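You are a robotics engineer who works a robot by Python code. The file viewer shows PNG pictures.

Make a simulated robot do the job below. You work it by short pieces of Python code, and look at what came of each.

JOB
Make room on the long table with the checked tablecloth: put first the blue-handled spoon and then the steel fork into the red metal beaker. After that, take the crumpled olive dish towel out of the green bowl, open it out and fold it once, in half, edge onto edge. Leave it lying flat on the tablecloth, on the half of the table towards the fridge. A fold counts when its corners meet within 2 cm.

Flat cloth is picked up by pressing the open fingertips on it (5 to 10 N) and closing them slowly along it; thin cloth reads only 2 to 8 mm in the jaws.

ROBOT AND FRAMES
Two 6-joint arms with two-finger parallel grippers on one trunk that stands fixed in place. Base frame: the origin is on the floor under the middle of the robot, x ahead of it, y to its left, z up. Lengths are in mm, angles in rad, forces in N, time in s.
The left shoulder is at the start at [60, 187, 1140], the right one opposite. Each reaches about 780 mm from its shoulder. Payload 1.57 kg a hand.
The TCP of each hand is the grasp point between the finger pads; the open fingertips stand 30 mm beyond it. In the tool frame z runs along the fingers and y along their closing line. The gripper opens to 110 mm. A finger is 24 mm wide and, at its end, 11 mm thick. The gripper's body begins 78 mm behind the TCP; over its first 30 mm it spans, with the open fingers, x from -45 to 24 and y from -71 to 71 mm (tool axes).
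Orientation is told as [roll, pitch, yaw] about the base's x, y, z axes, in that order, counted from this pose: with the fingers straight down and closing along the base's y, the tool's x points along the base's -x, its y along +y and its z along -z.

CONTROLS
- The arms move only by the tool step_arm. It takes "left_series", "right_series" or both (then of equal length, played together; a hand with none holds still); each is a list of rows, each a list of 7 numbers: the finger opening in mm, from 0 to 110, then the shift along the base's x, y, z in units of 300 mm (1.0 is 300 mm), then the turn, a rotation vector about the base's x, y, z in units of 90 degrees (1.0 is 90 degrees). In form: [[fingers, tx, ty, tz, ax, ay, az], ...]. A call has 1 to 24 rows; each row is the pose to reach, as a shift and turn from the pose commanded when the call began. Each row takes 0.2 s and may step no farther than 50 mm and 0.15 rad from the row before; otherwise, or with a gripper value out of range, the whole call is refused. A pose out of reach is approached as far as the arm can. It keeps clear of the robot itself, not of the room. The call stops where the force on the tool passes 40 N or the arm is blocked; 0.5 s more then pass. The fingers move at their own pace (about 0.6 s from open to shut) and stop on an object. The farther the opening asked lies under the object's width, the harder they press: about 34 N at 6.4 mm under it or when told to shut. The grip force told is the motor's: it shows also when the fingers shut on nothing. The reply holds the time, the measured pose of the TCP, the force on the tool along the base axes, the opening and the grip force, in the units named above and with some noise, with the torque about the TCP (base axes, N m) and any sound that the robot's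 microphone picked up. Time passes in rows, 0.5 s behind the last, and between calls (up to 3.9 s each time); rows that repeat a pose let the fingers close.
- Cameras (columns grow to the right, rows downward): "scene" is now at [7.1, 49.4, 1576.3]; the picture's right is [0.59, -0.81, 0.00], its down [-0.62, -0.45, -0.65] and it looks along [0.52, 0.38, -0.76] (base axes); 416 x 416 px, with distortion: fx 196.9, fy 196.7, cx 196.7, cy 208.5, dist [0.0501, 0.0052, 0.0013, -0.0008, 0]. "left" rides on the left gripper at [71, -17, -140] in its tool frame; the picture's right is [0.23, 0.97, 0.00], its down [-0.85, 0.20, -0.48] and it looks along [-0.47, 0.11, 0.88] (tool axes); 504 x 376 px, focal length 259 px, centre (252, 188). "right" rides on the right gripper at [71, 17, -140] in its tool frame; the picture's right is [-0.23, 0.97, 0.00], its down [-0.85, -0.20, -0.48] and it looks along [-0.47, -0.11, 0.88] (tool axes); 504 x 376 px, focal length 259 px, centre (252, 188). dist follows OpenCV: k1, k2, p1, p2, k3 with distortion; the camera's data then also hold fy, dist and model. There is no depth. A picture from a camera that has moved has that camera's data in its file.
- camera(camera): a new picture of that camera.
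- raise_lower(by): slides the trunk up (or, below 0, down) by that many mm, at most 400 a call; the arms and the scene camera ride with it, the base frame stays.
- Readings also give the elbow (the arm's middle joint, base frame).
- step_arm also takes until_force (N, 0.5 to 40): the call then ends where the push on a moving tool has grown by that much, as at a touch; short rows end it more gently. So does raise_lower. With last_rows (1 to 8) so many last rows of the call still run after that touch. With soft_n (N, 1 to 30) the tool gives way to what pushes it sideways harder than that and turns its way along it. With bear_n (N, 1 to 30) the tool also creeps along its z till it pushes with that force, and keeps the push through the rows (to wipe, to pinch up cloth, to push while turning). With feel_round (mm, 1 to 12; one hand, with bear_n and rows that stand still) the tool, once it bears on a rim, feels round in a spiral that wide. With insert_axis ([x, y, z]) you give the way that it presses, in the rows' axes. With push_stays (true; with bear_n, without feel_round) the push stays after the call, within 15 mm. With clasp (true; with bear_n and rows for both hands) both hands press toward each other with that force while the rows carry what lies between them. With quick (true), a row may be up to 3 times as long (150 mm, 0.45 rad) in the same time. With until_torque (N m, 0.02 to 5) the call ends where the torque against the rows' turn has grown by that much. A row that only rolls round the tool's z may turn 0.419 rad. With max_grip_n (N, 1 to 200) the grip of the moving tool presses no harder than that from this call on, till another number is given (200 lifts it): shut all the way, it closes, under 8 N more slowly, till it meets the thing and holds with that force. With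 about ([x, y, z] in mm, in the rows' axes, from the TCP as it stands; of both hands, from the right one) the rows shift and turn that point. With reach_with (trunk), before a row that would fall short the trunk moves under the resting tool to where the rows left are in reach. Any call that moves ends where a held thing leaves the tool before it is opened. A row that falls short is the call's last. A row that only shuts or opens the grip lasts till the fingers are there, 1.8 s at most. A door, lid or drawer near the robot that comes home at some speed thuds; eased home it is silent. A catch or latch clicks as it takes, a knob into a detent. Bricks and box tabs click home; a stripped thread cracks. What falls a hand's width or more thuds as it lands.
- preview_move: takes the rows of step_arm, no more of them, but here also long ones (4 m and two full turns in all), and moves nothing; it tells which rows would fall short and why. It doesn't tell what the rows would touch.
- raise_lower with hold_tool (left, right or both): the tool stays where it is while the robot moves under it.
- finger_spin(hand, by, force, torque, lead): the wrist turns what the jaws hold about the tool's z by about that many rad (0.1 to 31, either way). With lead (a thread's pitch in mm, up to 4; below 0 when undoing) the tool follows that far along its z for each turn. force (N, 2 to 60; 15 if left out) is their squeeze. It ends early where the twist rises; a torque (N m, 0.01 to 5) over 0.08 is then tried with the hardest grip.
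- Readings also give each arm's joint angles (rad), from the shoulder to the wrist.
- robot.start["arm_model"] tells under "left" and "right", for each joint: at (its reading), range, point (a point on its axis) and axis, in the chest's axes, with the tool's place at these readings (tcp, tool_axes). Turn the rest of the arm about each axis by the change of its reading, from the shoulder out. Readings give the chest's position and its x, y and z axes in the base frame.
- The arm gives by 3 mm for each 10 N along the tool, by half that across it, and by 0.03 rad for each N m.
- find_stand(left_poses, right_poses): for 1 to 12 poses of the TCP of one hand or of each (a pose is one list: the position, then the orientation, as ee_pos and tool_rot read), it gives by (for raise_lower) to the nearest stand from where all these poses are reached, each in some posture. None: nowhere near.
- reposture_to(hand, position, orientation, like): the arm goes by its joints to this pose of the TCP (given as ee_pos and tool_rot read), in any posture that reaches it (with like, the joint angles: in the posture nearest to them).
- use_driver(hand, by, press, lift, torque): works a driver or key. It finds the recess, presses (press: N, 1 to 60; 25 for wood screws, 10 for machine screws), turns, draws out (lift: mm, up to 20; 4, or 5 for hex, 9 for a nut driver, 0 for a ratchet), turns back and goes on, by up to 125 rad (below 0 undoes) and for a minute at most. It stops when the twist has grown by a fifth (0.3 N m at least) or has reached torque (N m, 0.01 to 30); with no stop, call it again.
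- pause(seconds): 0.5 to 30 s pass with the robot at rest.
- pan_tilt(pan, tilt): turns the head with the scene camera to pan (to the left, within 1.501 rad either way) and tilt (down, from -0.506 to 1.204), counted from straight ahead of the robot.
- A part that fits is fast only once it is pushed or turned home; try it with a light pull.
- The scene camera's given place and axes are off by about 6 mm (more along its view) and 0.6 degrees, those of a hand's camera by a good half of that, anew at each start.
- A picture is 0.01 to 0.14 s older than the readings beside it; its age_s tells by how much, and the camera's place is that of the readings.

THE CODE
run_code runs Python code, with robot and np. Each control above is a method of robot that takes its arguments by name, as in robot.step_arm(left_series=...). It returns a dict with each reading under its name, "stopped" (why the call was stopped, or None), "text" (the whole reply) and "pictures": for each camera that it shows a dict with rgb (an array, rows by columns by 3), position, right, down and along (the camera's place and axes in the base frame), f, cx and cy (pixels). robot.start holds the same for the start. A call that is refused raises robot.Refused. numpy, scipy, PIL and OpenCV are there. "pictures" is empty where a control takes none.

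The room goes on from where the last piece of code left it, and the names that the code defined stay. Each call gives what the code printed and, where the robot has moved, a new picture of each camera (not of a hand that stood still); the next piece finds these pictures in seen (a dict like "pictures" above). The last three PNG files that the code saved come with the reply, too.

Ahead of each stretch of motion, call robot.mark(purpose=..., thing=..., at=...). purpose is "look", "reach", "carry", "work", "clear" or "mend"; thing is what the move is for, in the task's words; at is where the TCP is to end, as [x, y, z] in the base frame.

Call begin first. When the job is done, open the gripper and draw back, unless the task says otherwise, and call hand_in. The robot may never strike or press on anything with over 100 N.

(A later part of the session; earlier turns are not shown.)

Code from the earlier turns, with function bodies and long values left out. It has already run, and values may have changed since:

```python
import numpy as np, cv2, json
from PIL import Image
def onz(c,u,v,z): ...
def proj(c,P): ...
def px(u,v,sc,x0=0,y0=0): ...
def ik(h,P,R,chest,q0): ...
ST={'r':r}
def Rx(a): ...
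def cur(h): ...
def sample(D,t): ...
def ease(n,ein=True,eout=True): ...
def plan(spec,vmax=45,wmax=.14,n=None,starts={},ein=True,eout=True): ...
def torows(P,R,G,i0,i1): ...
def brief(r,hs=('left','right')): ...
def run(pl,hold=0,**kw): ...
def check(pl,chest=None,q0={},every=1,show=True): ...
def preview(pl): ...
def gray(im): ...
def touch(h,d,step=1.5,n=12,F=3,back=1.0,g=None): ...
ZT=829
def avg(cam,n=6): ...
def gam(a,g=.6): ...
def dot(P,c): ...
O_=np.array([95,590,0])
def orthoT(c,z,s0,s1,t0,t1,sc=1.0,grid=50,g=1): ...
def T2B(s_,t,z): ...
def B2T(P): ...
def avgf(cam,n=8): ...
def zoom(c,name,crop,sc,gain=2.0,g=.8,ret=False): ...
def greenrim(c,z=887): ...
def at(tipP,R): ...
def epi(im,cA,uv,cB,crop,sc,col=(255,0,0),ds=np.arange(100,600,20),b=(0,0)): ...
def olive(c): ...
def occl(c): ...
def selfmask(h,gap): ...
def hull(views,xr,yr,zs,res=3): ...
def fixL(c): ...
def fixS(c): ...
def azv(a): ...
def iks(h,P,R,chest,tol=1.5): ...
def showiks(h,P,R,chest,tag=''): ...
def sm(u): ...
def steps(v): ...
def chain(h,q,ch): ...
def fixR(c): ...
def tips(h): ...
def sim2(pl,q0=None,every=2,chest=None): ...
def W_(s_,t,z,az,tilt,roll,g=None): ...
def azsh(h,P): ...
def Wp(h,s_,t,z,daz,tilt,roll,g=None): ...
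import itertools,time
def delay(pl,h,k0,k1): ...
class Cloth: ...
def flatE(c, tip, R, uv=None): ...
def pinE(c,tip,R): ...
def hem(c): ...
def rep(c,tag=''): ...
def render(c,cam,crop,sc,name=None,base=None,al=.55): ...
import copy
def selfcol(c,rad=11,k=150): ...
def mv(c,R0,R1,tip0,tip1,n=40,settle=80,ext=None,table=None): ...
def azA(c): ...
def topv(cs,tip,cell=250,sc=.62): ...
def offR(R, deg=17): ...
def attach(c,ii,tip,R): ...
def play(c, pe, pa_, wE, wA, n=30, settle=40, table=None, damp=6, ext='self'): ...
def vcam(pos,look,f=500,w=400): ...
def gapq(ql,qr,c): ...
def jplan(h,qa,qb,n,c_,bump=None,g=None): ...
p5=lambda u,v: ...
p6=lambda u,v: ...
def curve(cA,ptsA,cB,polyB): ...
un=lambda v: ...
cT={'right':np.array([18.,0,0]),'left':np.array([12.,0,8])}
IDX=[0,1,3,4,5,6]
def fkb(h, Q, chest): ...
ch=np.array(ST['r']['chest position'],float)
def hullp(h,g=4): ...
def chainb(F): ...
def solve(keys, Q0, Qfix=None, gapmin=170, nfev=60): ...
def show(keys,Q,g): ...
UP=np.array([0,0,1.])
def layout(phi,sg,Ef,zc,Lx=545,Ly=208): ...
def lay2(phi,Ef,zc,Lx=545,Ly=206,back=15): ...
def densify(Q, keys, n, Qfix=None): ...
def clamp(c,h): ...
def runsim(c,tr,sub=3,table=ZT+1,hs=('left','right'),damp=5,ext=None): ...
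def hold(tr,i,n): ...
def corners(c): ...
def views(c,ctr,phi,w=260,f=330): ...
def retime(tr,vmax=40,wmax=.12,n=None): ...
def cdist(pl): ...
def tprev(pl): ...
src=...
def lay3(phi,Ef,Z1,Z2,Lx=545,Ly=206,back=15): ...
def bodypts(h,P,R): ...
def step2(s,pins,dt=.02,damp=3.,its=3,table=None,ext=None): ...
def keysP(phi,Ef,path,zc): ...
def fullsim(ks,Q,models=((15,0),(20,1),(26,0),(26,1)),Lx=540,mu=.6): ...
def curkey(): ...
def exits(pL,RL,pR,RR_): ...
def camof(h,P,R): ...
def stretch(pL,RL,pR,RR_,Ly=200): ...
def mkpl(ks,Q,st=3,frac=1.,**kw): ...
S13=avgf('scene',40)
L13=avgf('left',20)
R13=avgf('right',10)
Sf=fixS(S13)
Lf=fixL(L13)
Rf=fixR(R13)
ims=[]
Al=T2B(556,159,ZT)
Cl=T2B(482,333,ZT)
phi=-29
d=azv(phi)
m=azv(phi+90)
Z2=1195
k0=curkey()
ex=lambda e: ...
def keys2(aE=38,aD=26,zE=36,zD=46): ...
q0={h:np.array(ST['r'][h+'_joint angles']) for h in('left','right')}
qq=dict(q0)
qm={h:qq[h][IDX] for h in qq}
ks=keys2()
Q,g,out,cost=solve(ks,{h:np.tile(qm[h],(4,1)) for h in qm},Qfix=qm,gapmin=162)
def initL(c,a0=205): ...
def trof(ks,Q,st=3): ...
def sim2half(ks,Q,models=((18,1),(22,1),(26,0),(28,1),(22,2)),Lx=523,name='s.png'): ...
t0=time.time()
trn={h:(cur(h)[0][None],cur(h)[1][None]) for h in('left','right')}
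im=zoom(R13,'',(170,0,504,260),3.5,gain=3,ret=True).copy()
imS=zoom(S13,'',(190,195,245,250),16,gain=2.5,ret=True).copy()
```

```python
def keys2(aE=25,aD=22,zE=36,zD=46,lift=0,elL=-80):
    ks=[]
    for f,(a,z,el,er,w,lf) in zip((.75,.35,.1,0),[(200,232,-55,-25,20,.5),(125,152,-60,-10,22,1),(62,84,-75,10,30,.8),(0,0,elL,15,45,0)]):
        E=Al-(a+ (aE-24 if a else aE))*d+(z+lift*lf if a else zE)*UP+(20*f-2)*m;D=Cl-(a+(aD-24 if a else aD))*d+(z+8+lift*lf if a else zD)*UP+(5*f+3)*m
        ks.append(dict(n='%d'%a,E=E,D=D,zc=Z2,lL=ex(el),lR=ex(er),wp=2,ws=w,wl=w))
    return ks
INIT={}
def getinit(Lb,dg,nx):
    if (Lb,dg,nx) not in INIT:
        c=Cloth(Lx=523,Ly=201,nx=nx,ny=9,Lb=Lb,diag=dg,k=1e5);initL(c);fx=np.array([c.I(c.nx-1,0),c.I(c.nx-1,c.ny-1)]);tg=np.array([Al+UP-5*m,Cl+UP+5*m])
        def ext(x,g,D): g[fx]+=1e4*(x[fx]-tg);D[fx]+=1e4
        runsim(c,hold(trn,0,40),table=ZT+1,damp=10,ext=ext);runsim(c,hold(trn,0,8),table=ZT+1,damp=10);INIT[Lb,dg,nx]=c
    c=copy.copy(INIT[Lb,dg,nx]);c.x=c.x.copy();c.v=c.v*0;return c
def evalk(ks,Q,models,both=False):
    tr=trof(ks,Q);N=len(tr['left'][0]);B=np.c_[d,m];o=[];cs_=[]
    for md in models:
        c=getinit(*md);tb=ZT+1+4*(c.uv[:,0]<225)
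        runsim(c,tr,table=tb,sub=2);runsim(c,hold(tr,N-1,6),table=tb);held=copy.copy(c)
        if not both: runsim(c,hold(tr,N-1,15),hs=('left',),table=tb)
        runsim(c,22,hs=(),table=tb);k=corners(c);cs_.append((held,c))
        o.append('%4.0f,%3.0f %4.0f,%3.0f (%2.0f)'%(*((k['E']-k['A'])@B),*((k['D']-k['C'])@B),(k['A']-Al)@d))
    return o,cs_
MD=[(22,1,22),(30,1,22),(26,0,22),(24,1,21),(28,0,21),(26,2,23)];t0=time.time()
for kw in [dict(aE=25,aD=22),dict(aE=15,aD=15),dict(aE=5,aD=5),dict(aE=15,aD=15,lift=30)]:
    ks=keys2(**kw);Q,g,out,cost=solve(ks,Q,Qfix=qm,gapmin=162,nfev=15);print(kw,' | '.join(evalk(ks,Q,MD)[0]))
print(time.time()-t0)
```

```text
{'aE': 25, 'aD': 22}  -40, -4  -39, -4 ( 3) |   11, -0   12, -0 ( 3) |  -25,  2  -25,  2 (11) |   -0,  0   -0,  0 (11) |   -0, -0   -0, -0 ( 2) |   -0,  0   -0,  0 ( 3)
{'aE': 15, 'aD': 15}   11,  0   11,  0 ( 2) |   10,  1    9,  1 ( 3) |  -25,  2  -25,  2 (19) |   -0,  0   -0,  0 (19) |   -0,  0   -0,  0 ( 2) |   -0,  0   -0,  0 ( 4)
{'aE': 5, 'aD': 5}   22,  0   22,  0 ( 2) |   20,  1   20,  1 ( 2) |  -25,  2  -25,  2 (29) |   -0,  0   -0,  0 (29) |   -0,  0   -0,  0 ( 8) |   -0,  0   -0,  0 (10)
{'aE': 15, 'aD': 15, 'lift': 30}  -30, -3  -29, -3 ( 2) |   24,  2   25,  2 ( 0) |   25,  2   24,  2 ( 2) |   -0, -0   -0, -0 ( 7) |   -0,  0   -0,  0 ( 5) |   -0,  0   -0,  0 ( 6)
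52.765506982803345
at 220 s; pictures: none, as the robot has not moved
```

```python
robot.mark(purpose='work',thing='olive dish towel: fold it in half',at=list(map(float,cur('right')[0])))
r=robot.raise_lower(by=float(Z2-ST['r']['chest position'][2]),hold_tool='both');ST['r']=r;brief(r)
ch=np.array(r['chest position'],float);Z2=ch[2]
ks=keys2(aE=27,aD=25,zE=38,zD=48);qm={h:np.array(r[h+'_joint angles'])[IDX] for h in('left','right')}
Q,g,out,cost=solve(ks,Q,Qfix=qm,gapmin=162);show(ks,Q,g)
pl=mkpl(ks,Q,st=2,frac=.5,vmax=24,wmax=.09);print(len(pl['left'][0]),cdist(pl).round());print(tprev(pl));q=sim2(pl,every=3)
print([int(np.linalg.norm(bodypts('left',pl['left'][0][i],pl['left'][1][i])[:,None]-bodypts('right',pl['right'][0][i],pl['right'][1][i])[None],axis=2).min()) for i in range(len(pl['left'][0]))])
for h,T in(('left',Cl),('right',Al)):
    P,R=pl[h][0][-1],pl[h][1][-1];print(h,((P+R@cT[h]-T)@np.c_[d,m,UP]).round(),((P+hullp(h)@R.T)[:,2]-ZT).round())
S14=avgf('scene',10);zoom(S14,'s.png',(150,110,310,250),6,gain=2.2)
```

```text
t 224.4 stopped: None
  left [430.5, 552.4, 1110.9] [-0.418, 0.562, -2.414] F [-3.5, -2.4, -0.1] gap 1.8 grip 33.9 q [0.545, 0.56, 0.0, 1.627, -0.89, 0.679, -2.201]
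  right [355.8, 413.8, 1100.6] [-1.278, 0.278, 2.878] F [2.4, 2.4, 0.8] gap 2.1 grip 33.4 q [-1.054, 0.927, 0.0, 1.515, -0.293, -0.607, -1.665]
   chest position: [1.1, 2.8, 1195.3]
200   | az  70 ti 40 s 16 l 16 e 0  0.49  0.67  1.64 -1.05  0.51 -2.06 | az  61 ti 79 s 48 l 51 e 1 -1.04  1.06  1.56 -0.04 -0.85 -1.73 g161
125   | az  63 ti 38 s 17 l 16 e 0  0.39  0.94  1.45 -1.11  0.47 -1.85 | az  46 ti 76 s 31 l 35 e 1 -1.01  1.27  1.38  0.28 -0.85 -1.70 g161
62    | az  71 ti 44 s  4 l  4 e 0  0.22  1.32  0.97 -1.10  0.72 -1.60 | az  20 ti 78 s  5 l  6 e 0 -1.07  1.71  0.66  1.03 -0.85 -2.06 g162
0     | az  62 ti 41 s  7 l  5 e 0  0.21  1.51  0.70 -0.95  0.67 -1.69 | az  22 ti 66 s 10 l 13 e 2 -0.96  1.75  0.52  1.23 -0.56 -2.22 g161
20 [169. 168. 168. 169. 171. 173. 174. 176. 178. 180. 183. 186. 188. 191.
 193. 195. 196. 196. 196. 196.]
right hand would fall short: row 15, 16, 17 (row 15: the arm would meet the robot's body; short by 7.0 mm and 0.017 rad; another posture of the arm reaches the last pose; with reach_with the robot looks for a place from which the rows are in reach)
0 L [ 232.  247. 1088.] [ 0.55  0.57  1.62 -0.89  0.68 -2.2 ] 0 | R [ 288.  111. 1092.] [-1.05  0.94  1.5  -0.29 -0.6  -1.66] 0 | sep 147 gap 155
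3 L [ 269.  259. 1061.] [ 0.51  0.61  1.7  -1.07  0.53 -2.04] 0 | R [ 316.  120. 1068.] [-1.04  1.04  1.53 -0.12 -0.82 -1.73] 0 | sep 147 gap 162
6 L [ 317.  275. 1013.] [ 0.44  0.76  1.59 -1.07  0.5  -1.97] 0 | R [ 365.  134. 1020.] [-1.03  1.14  1.48  0.09 -0.81 -1.73] 0 | sep 149 gap 157
9 L [360. 292. 963.] [ 0.38  0.93  1.46 -1.12  0.47 -1.83] 0 | R [414. 150. 972.] [-1.01  1.28  1.35  0.3  -0.83 -1.71] 0 | sep 152 gap 159
12 L [388. 305. 930.] [ 0.3   1.11  1.25 -1.1   0.58 -1.71] 0 | R [452. 160. 942.] [-1.06  1.46  1.12  0.65 -0.88 -1.83] 0 | sep 159 gap 150
15 L [418. 320. 893.] [ 0.22  1.34  0.94 -1.09  0.72 -1.61] 0 | R [493. 170. 906.] [-1.07  1.73  0.62  1.05 -0.84 -2.09] 0 | sep 168 gap 160
18 L [451. 331. 856.] [ 0.21  1.52  0.67 -0.94  0.7  -1.7 ] 0 | R [523. 179. 863.] [-0.97  1.77  0.49  1.25 -0.6  -2.23] 0 | sep 169 gap 154
19 L [454. 332. 853.] [ 0.22  1.52  0.68 -0.93  0.67 -1.71] 0 | R [525. 180. 859.] [-0.96  1.76  0.52  1.24 -0.56 -2.22] 0 | sep 168 gap 153
[72, 70, 66, 63, 63, 64, 64, 63, 63, 63, 64, 65, 65, 67, 68, 68, 71, 75, 76, 77]
left [-25.   4.  48.] [ 82.  70. 126. 115.  17.  15.  32.  30. 206. 232. 202. 228.]
right [-27.  -3.  38.] [148.  23. 131.   7.  44.  21.  38.  15.  79.  93.  35.  49.]
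at 225 s; pictures: scene, s.png
```

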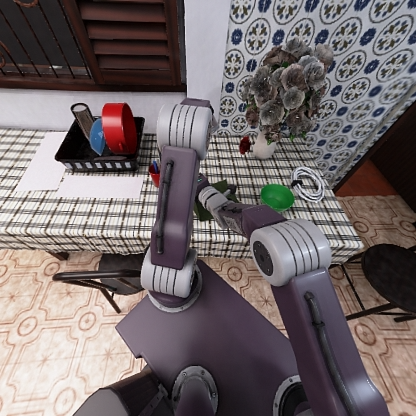

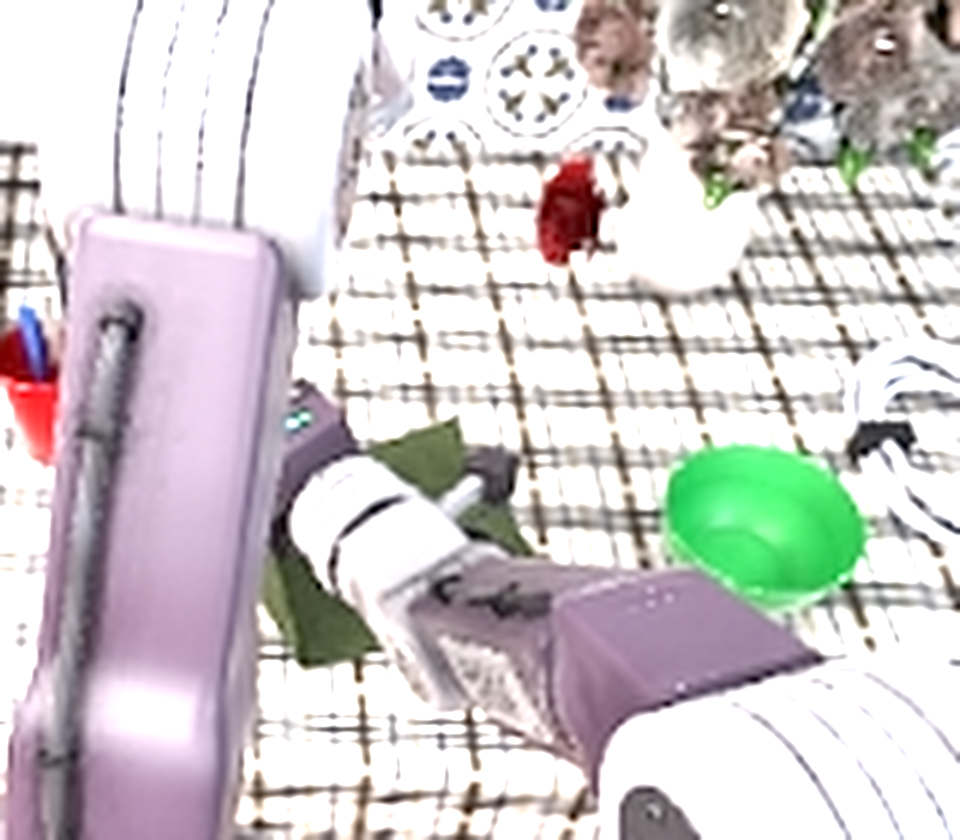

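```python
src2=src.replace("ZT+9-hz","ZT+15-hz").replace("        g=np.linalg.norm(C['left']","        out['b']=np.maximum(0,-Q['right'][:,0]+.7*Q['right'][:,1]-2.08)*400\n        g=np.linalg.norm(C['left']");exec(src2)
Q,g,out,cost=solve(ks,Q,Qfix=qm,gapmin=162);show(ks,Q,g)
pl=mkpl(ks,Q,st=2,frac=.5,vmax=24,wmax=.09);print(len(pl['left'][0]),cdist(pl).round());print(tprev(pl));q=sim2(pl,every=3)
print([int(np.linalg.norm(bodypts('left',pl['left'][0][i],pl['left'][1][i])[:,None]-bodypts('right',pl['right'][0][i],pl['right'][1][i])[None],axis=2).min()) for i in range(len(pl['left'][0]))])
for h,T in(('left',Cl),('right',Al)):
    P,R=pl[h][0][-1],pl[h][1][-1];print(h,((P+R@cT[h]-T)@np.c_[d,m,UP]).round(),((P+hullp(h)@R.T)[:,2]-ZT).round())
    print([int(min((P+hullp(h)@R.T)[:,2]-ZT)) for P,R in zip(*pl[h][:2])])
P,R=pl['right'][0][-1],pl['right'][1][-1];print([B2T(p).round().tolist() for p in (P+hullp('right')@R.T)[-4:]])
k0=curkey();print(evalk(ks,Q,MD[:4])[0])
```

```text
200   | az  69 ti 40 s 16 l 16 e 0  0.49  0.67  1.65 -1.07  0.50 -2.04 | az  61 ti 79 s 48 l 51 e 1 -1.04  1.06  1.56 -0.04 -0.85 -1.74 g161
125   | az  63 ti 39 s 16 l 16 e 0  0.38  0.94  1.46 -1.15  0.47 -1.80 | az  46 ti 76 s 31 l 35 e 1 -1.01  1.27  1.39  0.28 -0.85 -1.68 g161
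62    | az  67 ti 43 s  6 l  6 e 0  0.24  1.28  1.06 -1.15  0.64 -1.55 | az  31 ti 76 s 12 l 15 e 0 -0.99  1.56  1.00  0.62 -0.83 -1.68 g162
0     | az  59 ti 39 s  9 l  7 e 1  0.23  1.47  0.77 -0.93  0.60 -1.71 | az  26 ti 62 s 14 l 16 e 1 -0.92  1.65  0.69  1.11 -0.47 -2.12 g160
19 [169. 168. 168. 169. 171. 173. 175. 176. 178. 181. 183. 184. 186. 187.
 189. 192. 194. 195. 195.]
every row is in reach
0 L [ 232.  247. 1088.] [ 0.55  0.57  1.62 -0.89  0.68 -2.2 ] 0 | R [ 288.  111. 1092.] [-1.05  0.94  1.5  -0.29 -0.6  -1.66] 0 | sep 147 gap 155
3 L [ 270.  259. 1060.] [ 0.51  0.61  1.7  -1.08  0.52 -2.03] 0 | R [ 317.  120. 1067.] [-1.04  1.04  1.53 -0.12 -0.82 -1.73] 0 | sep 147 gap 161
6 L [ 319.  276. 1011.] [ 0.43  0.77  1.6  -1.11  0.49 -1.93] 0 | R [ 367.  135. 1018.] [-1.03  1.14  1.48  0.11 -0.81 -1.73] 0 | sep 149 gap 156
9 L [364. 293. 958.] [ 0.37  0.95  1.45 -1.16  0.47 -1.77] 0 | R [419. 151. 968.] [-1.01  1.3   1.34  0.32 -0.83 -1.69] 0 | sep 152 gap 160
12 L [407. 311. 909.] [ 0.26  1.21  1.15 -1.14  0.62 -1.57] 0 | R [468. 167. 921.] [-0.99  1.5   1.09  0.54 -0.82 -1.7 ] 0 | sep 157 gap 160
15 L [438. 325. 872.] [ 0.22  1.4   0.88 -1.06  0.65 -1.59] 0 | R [507. 176. 883.] [-0.99  1.67  0.75  0.91 -0.69 -1.89] 0 | sep 164 gap 154
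18 L [455. 331. 852.] [ 0.24  1.47  0.75 -0.92  0.61 -1.73] 0 | R [522. 179. 857.] [-0.93  1.66  0.68  1.12 -0.47 -2.13] 0 | sep 167 gap 153
[72, 70, 65, 62, 63, 63, 63, 62, 61, 62, 64, 64, 65, 64, 65, 70, 75, 78, 79]
left [-25.   4.  48.] [ 82.  75. 126. 118.  17.  15.  32.  30. 206. 233. 203. 230.]
[247, 244, 235, 219, 204, 188, 171, 153, 136, 119, 102, 86, 70, 58, 46, 33, 23, 17, 15]
right [-27.  -3.  38.] [150.  30. 134.  14.  42.  20.  36.  14.  86. 103.  44.  61.]
[215, 210, 196, 179, 167, 155, 141, 127, 113, 96, 80, 63, 47, 34, 23, 17, 14, 14, 13]
[[576.0, 15.0, 915.0], [568.0, -14.0, 932.0], [557.0, -3.0, 873.0], [550.0, -33.0, 890.0]]
[' -22,  6  -26,  6 ( 9)', ' -24,  3  -26,  3 (10)', ' -25,  1  -25,  1 (11)', '  -0,  0   -0,  0 ( 8)']
at 225 s; pictures: scene
```

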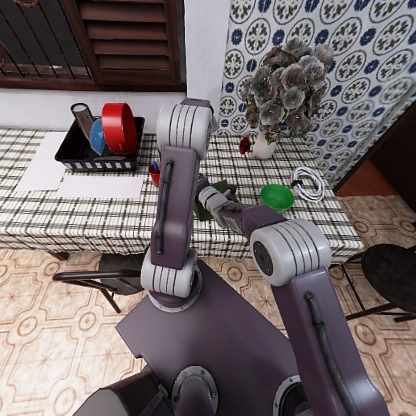

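```python
robot.mark(purpose='work',thing='olive dish towel: fold it in half, edge onto edge',at=list(map(float,pl['right'][0][-1])))
r=run(pl,hold=1)
S15=avgf('scene',20);R15=avgf('right',10);L15=avgf('left',10)
zoom(S15,'s.png',(170,140,300,250),7,gain=2.2);zoom(R15,'r.png',(0,0,504,376),2,gain=2.8);zoom(L15,'l.png',(0,0,504,376),2,gain=2.4)
```

```text
t 228.6 stopped: None
  left [631.3, 437.4, 877.0] [-0.072, 0.687, -2.215] F [-0.4, -1.4, -1.5] gap 1.8 grip 34.4 q [0.232, 1.449, 0.0, 0.791, -0.948, 0.604, -1.696]
  right [543.6, 293.6, 870.0] [-1.05, -0.24, 1.895] F [0.2, 0.1, -0.1] gap 2.1 grip 34.2 q [-0.923, 1.634, 0.0, 0.73, 1.056, -0.468, -2.063]
   left joints allow a turn about the tool's z of: [1.222, -4.712] | right joints allow a turn about the tool's z of: [5.061, -0.873] | chest position: [2.4, 2.3, 1194.9]
at 229 s; pictures: scene, right, left, s.png, r.png, l.png
```

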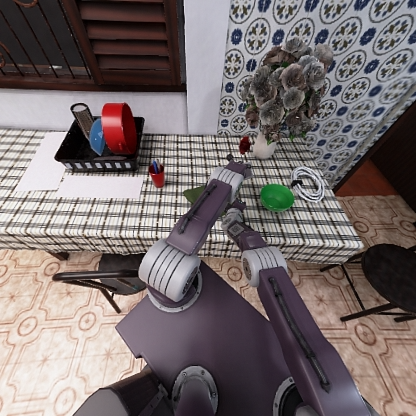

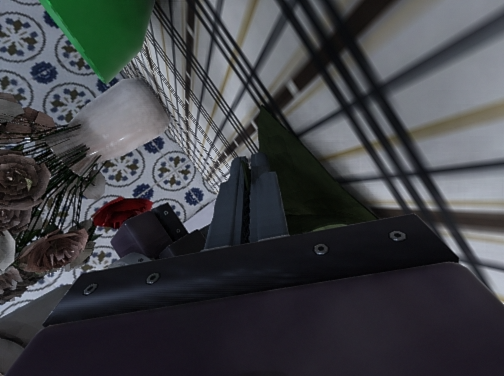

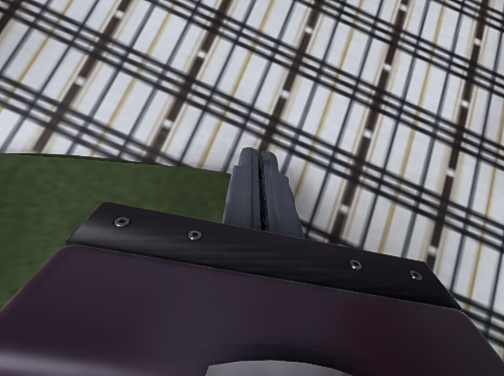

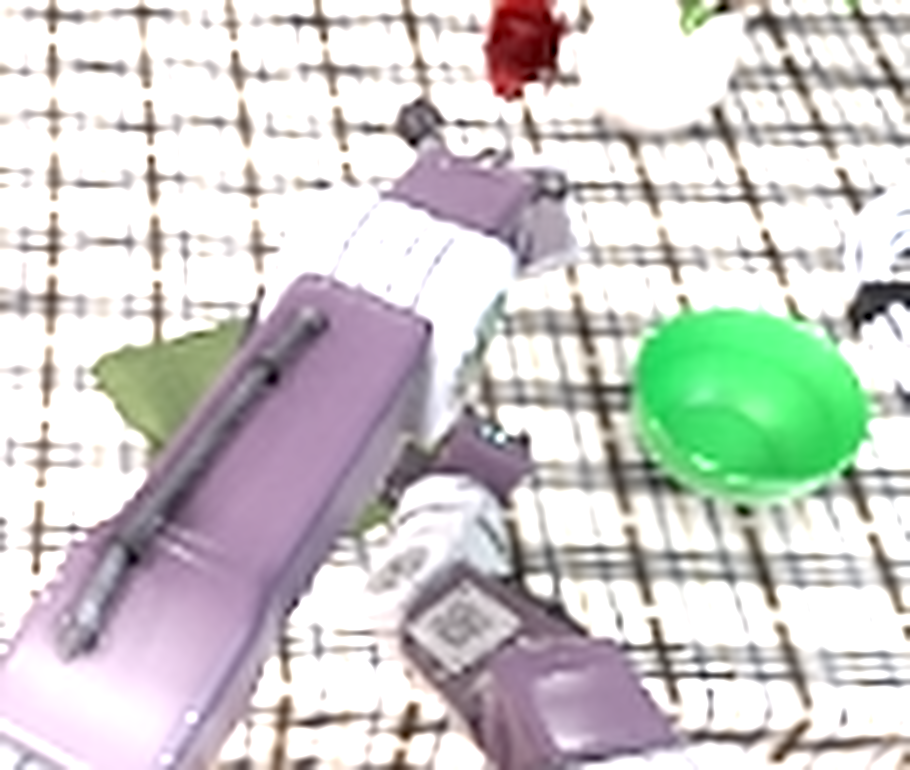

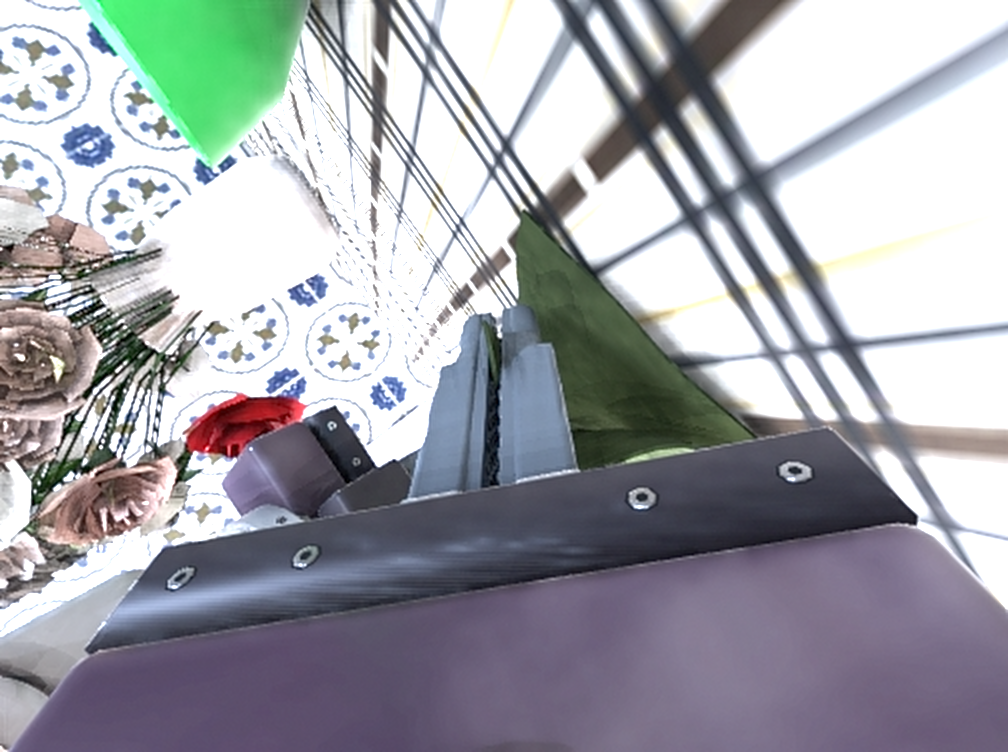

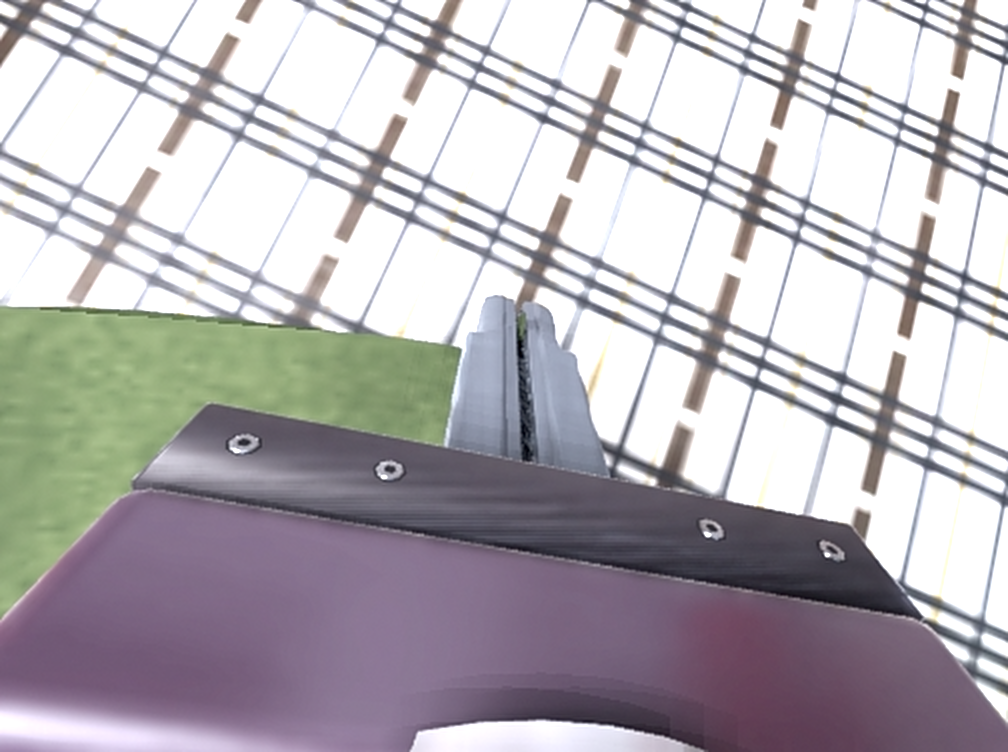

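```python
S15=avgf('scene',40);R15=avgf('right',20);L15=avgf('left',20);Sf=fixS(S15);Lf=fixL(L15);Rf=fixR(R15);B=np.c_[d,m,UP]
k0=curkey();print('E',((k0['E']-Al)@B).round(),'D',((k0['D']-Cl)@B).round())
print('A from right cam',[B2T(onz(Rf,261,104,z)).round().tolist() for z in(826,829,832)],B2T(Rf['position']).round())
for z in(835,845,855): P=onz(Sf,*px(93,368,7,170,140),z);print('fold far end',z,B2T(P).round(),((P-Cl)@B).round())
ims=[orthoT(c,z,200,650,0,400,1.6,50,.7) for c,z in((Sf,826),(Lf,828))];Image.fromarray(np.hstack(ims)).save('o.png')
zoom(L15,'l.png',(0,135,280,215),5,gain=3.2,g=1.1);zoom(R15,'r.png',(225,90,400,245),6,gain=5,g=1.1)
```

```text
E [-27.  -4.  37.] D [-25.   2.  49.]
A from right cam [[553.0, 171.0, 826.0], [552.0, 165.0, 829.0], [552.0, 158.0, 832.0]] [544.   2. 907.]
fold far end 835 [247. 235. 835.] [-254.   -8.    6.]
fold far end 845 [248. 227. 845.] [-256.  -16.   16.]
fold far end 855 [250. 219. 855.] [-258.  -24.   26.]
at 229 s; pictures: o.png, l.png, r.png
```

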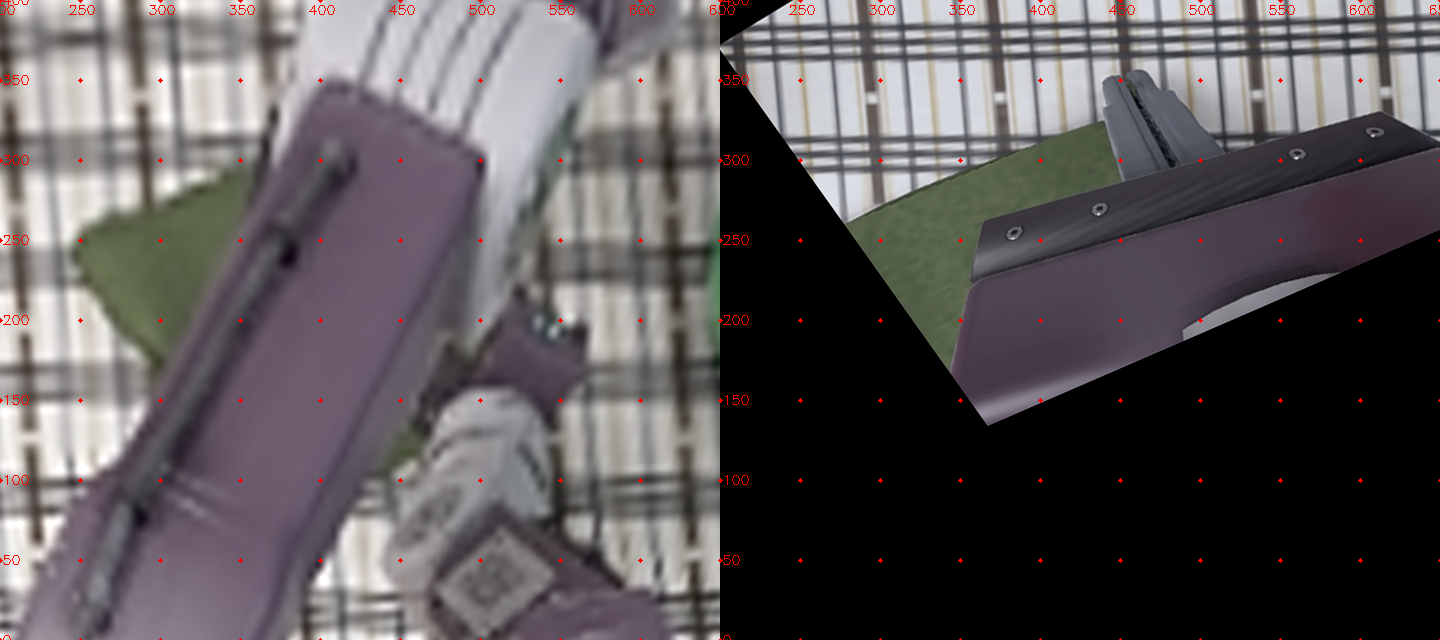

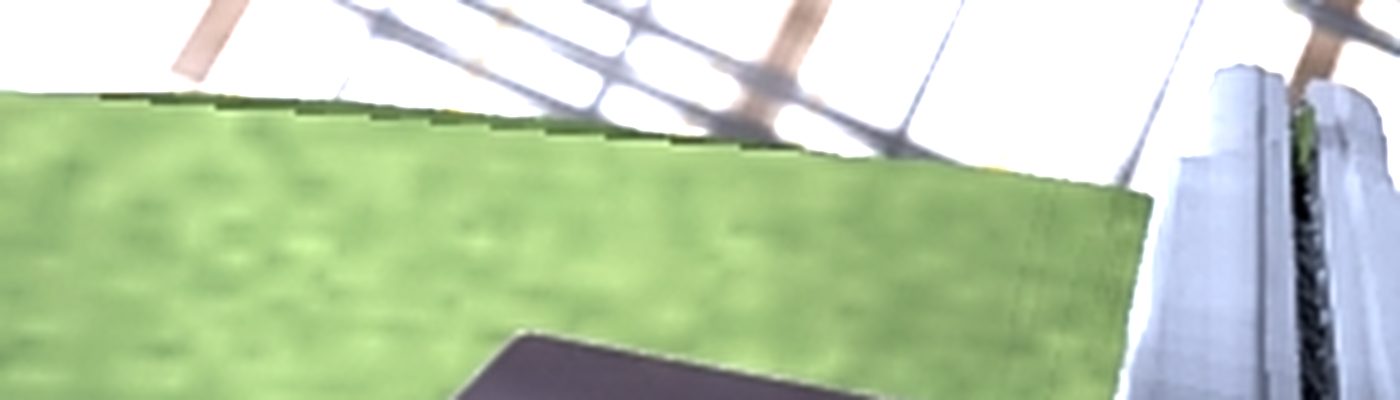

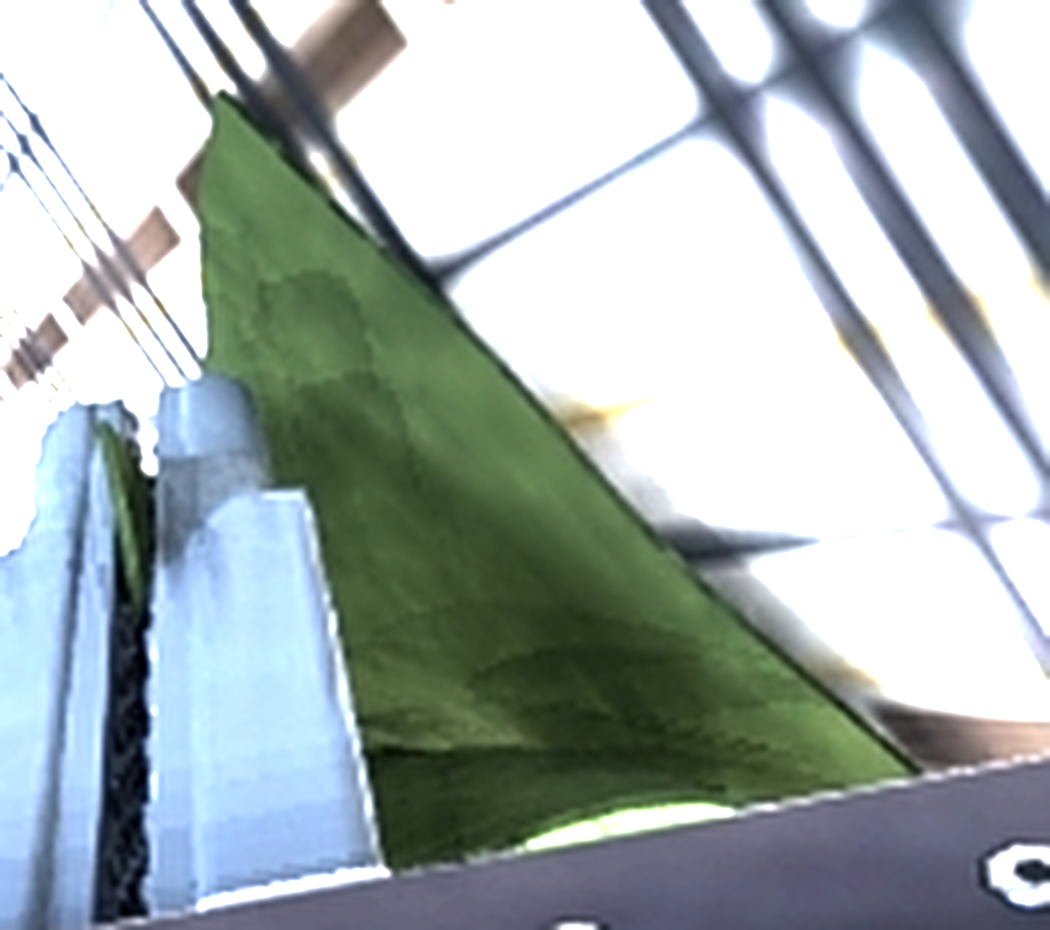

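```python
pL,RL,_=cur('left')
offs=[(0,0,0,14),(3,0,1,22),(10,0,3,24),(20,0,8,26),(28,0,18,28),(31,-3,34,30),(28,-8,55,32),(24,-13,72,34),(22,-15,80,36)]
P=np.array([pL]+[pL+a*d+b_*m+z*UP for a,b_,z,_ in offs]);pl={'left':(P,np.repeat(RL[None],len(P),0),np.array([0]+[o[3] for o in offs],float))}
txt=tprev(pl);print(txt)
if 'every' in txt:
    robot.mark(purpose='clear',thing='olive dish towel: let go of the far corner',at=list(map(float,P[-1])))
    r=run(pl,hold=1)
    L16=avgf('left',15);R16=avgf('right',10);Lf=fixL(L16)
    zoom(L16,'l.png',(0,100,330,280),4,gain=2.8);zoom(R16,'r.png',(200,90,420,245),5,gain=4.5)
    Image.fromarray(orthoT(Lf,830,300,560,200,400,4,50,.7)).save('o.png')
```

```text
every row is in reach
t 231.4 stopped: None
  left [645.7, 414.9, 958.7] [-0.063, 0.687, -2.213] F [0.3, -0.4, 0.5] gap 36.1 grip 0.0 q [0.183, 1.246, 0.0, 0.895, -0.85, 0.688, -1.782]
   left joints allow a turn about the tool's z of: [1.222, -4.712] | chest position: [2.4, 2.2, 1194.9]
at 231 s; pictures: scene, left, l.png, r.png, o.png
```

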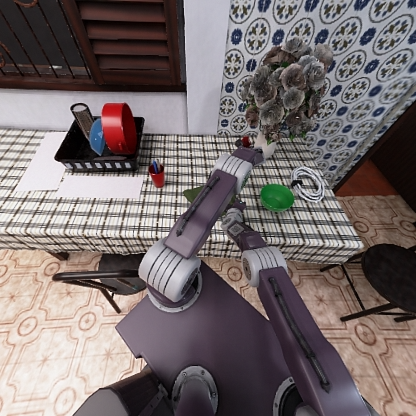

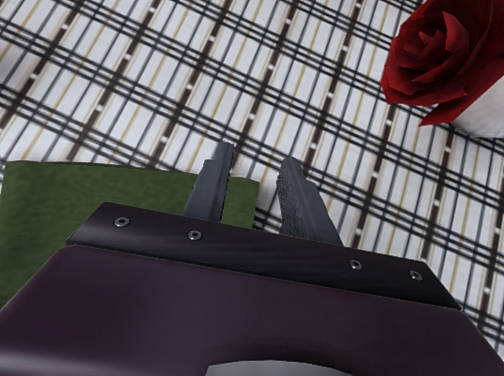

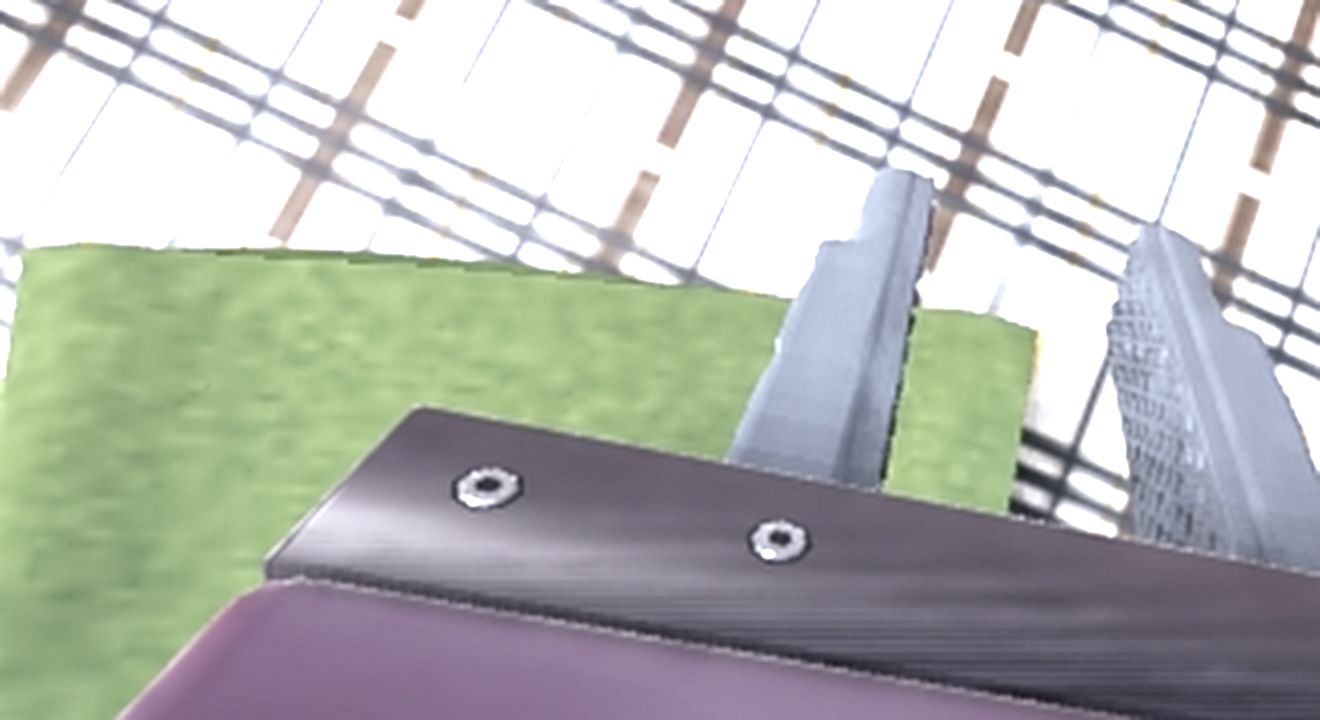

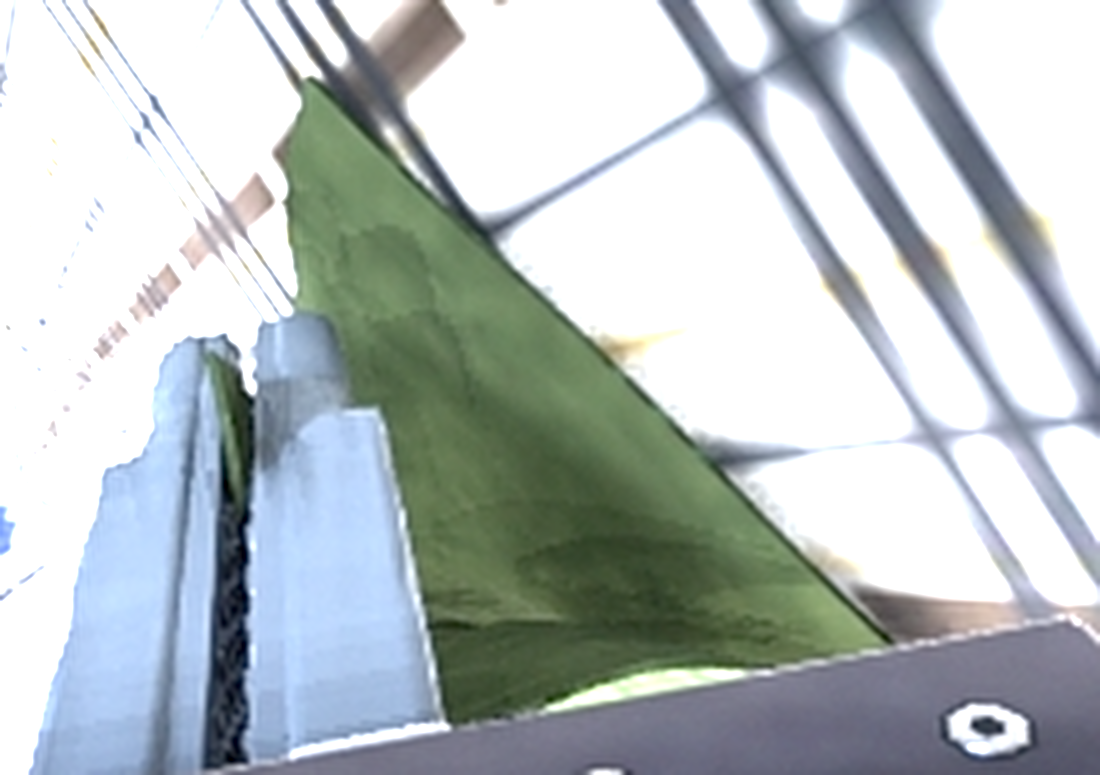

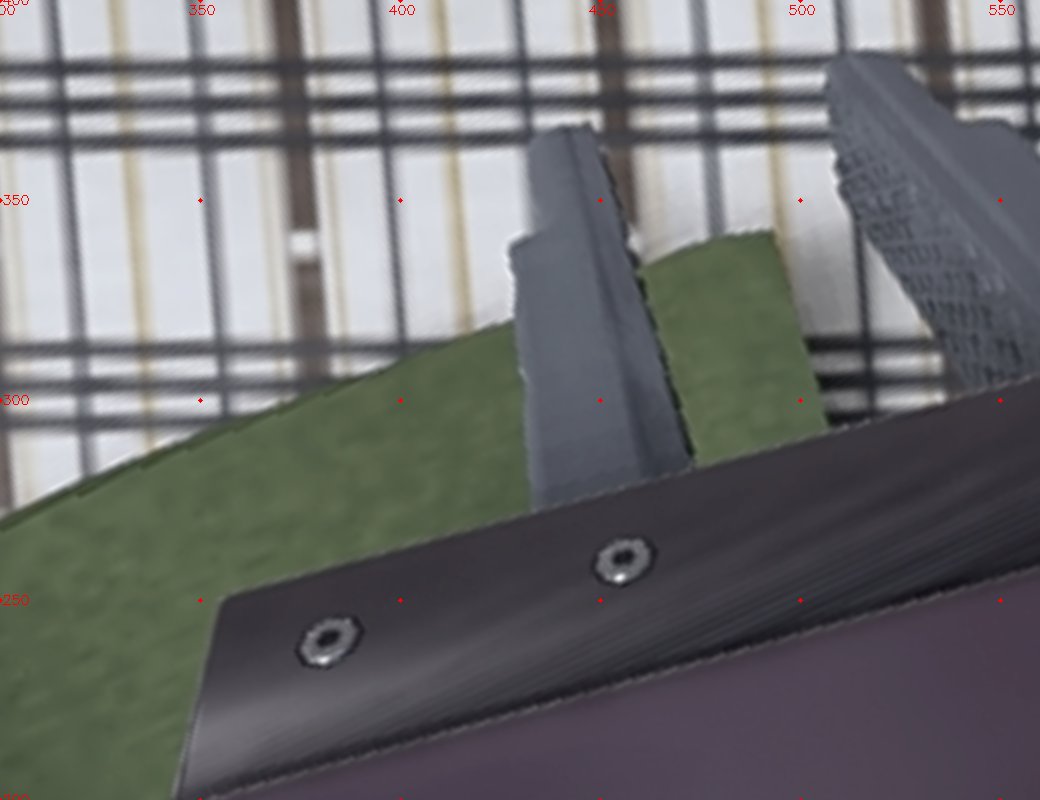

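```python
pR,RR_,_=cur('right');xh=un(RR_[:,0]*[1,1,0]);zh=un(RR_[:,2]*[1,1,0]);print(B2T(O_+xh).round(2),B2T(O_+zh).round(2))
offs=[(0,0,3,12),(3,0,4,16),(12,1,5,18),(25,4,7,18),(38,12,12,20),(47,26,24,22),(52,42,42,24),(54,52,56,26),(54,56,62,26)]
P=np.array([pR]+[pR+a*xh-b_*zh+z*UP for a,b_,z,_ in offs]);G=np.array([0]+[o[3] for o in offs],float);pl={'right':(P,np.repeat(RR_[None],len(P),0),G)}
print([int(min((p+hullp('right',g_)@RR_.T)[:,2]-ZT)) for p,g_ in zip(P,G)],[int(np.linalg.norm((p+hullp('right',g_)@RR_.T)[:,:2]-[693,165],axis=1).min()-78) for p,g_ in zip(P,G)])
txt=tprev(pl);print(txt)
if 'every' in txt:
    robot.mark(purpose='clear',thing='olive dish towel: let go of the near corner',at=list(map(float,P[-1])))
    r=run(pl,hold=1)
    L17=avgf('left',15);R17=avgf('right',15);Lf=fixL(L17);Rf=fixR(R17)
    zoom(R17,'r.png',(150,60,450,260),4,gain=3.8);zoom(L17,'l.png',(0,100,330,280),4,gain=2.8)
    Image.fromarray(orthoT(Rf,830,400,620,80,380,3.5,50,.7)).save('o.png')
```

```text
[ 0.93 -0.37  0.  ] [0.24 0.97 0.  ]
[12, 12, 11, 11, 13, 17, 29, 46, 59, 65] [95, 92, 89, 81, 70, 61, 60, 66, 70, 73]
every row is in reach
t 234.7 stopped: None
  right [512.2, 216.9, 932.4] [-1.051, -0.233, 1.888] F [0.3, -0.1, -0.1] gap 25.6 grip 0.1 q [-0.88, 1.185, 0.0, 1.567, 0.585, -0.728, -1.545]
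   right joints allow a turn about the tool's z of: [4.538, -1.396] | chest position: [2.3, 2.0, 1194.9]
at 235 s; pictures: scene, right, r.png, l.png, o.png
```

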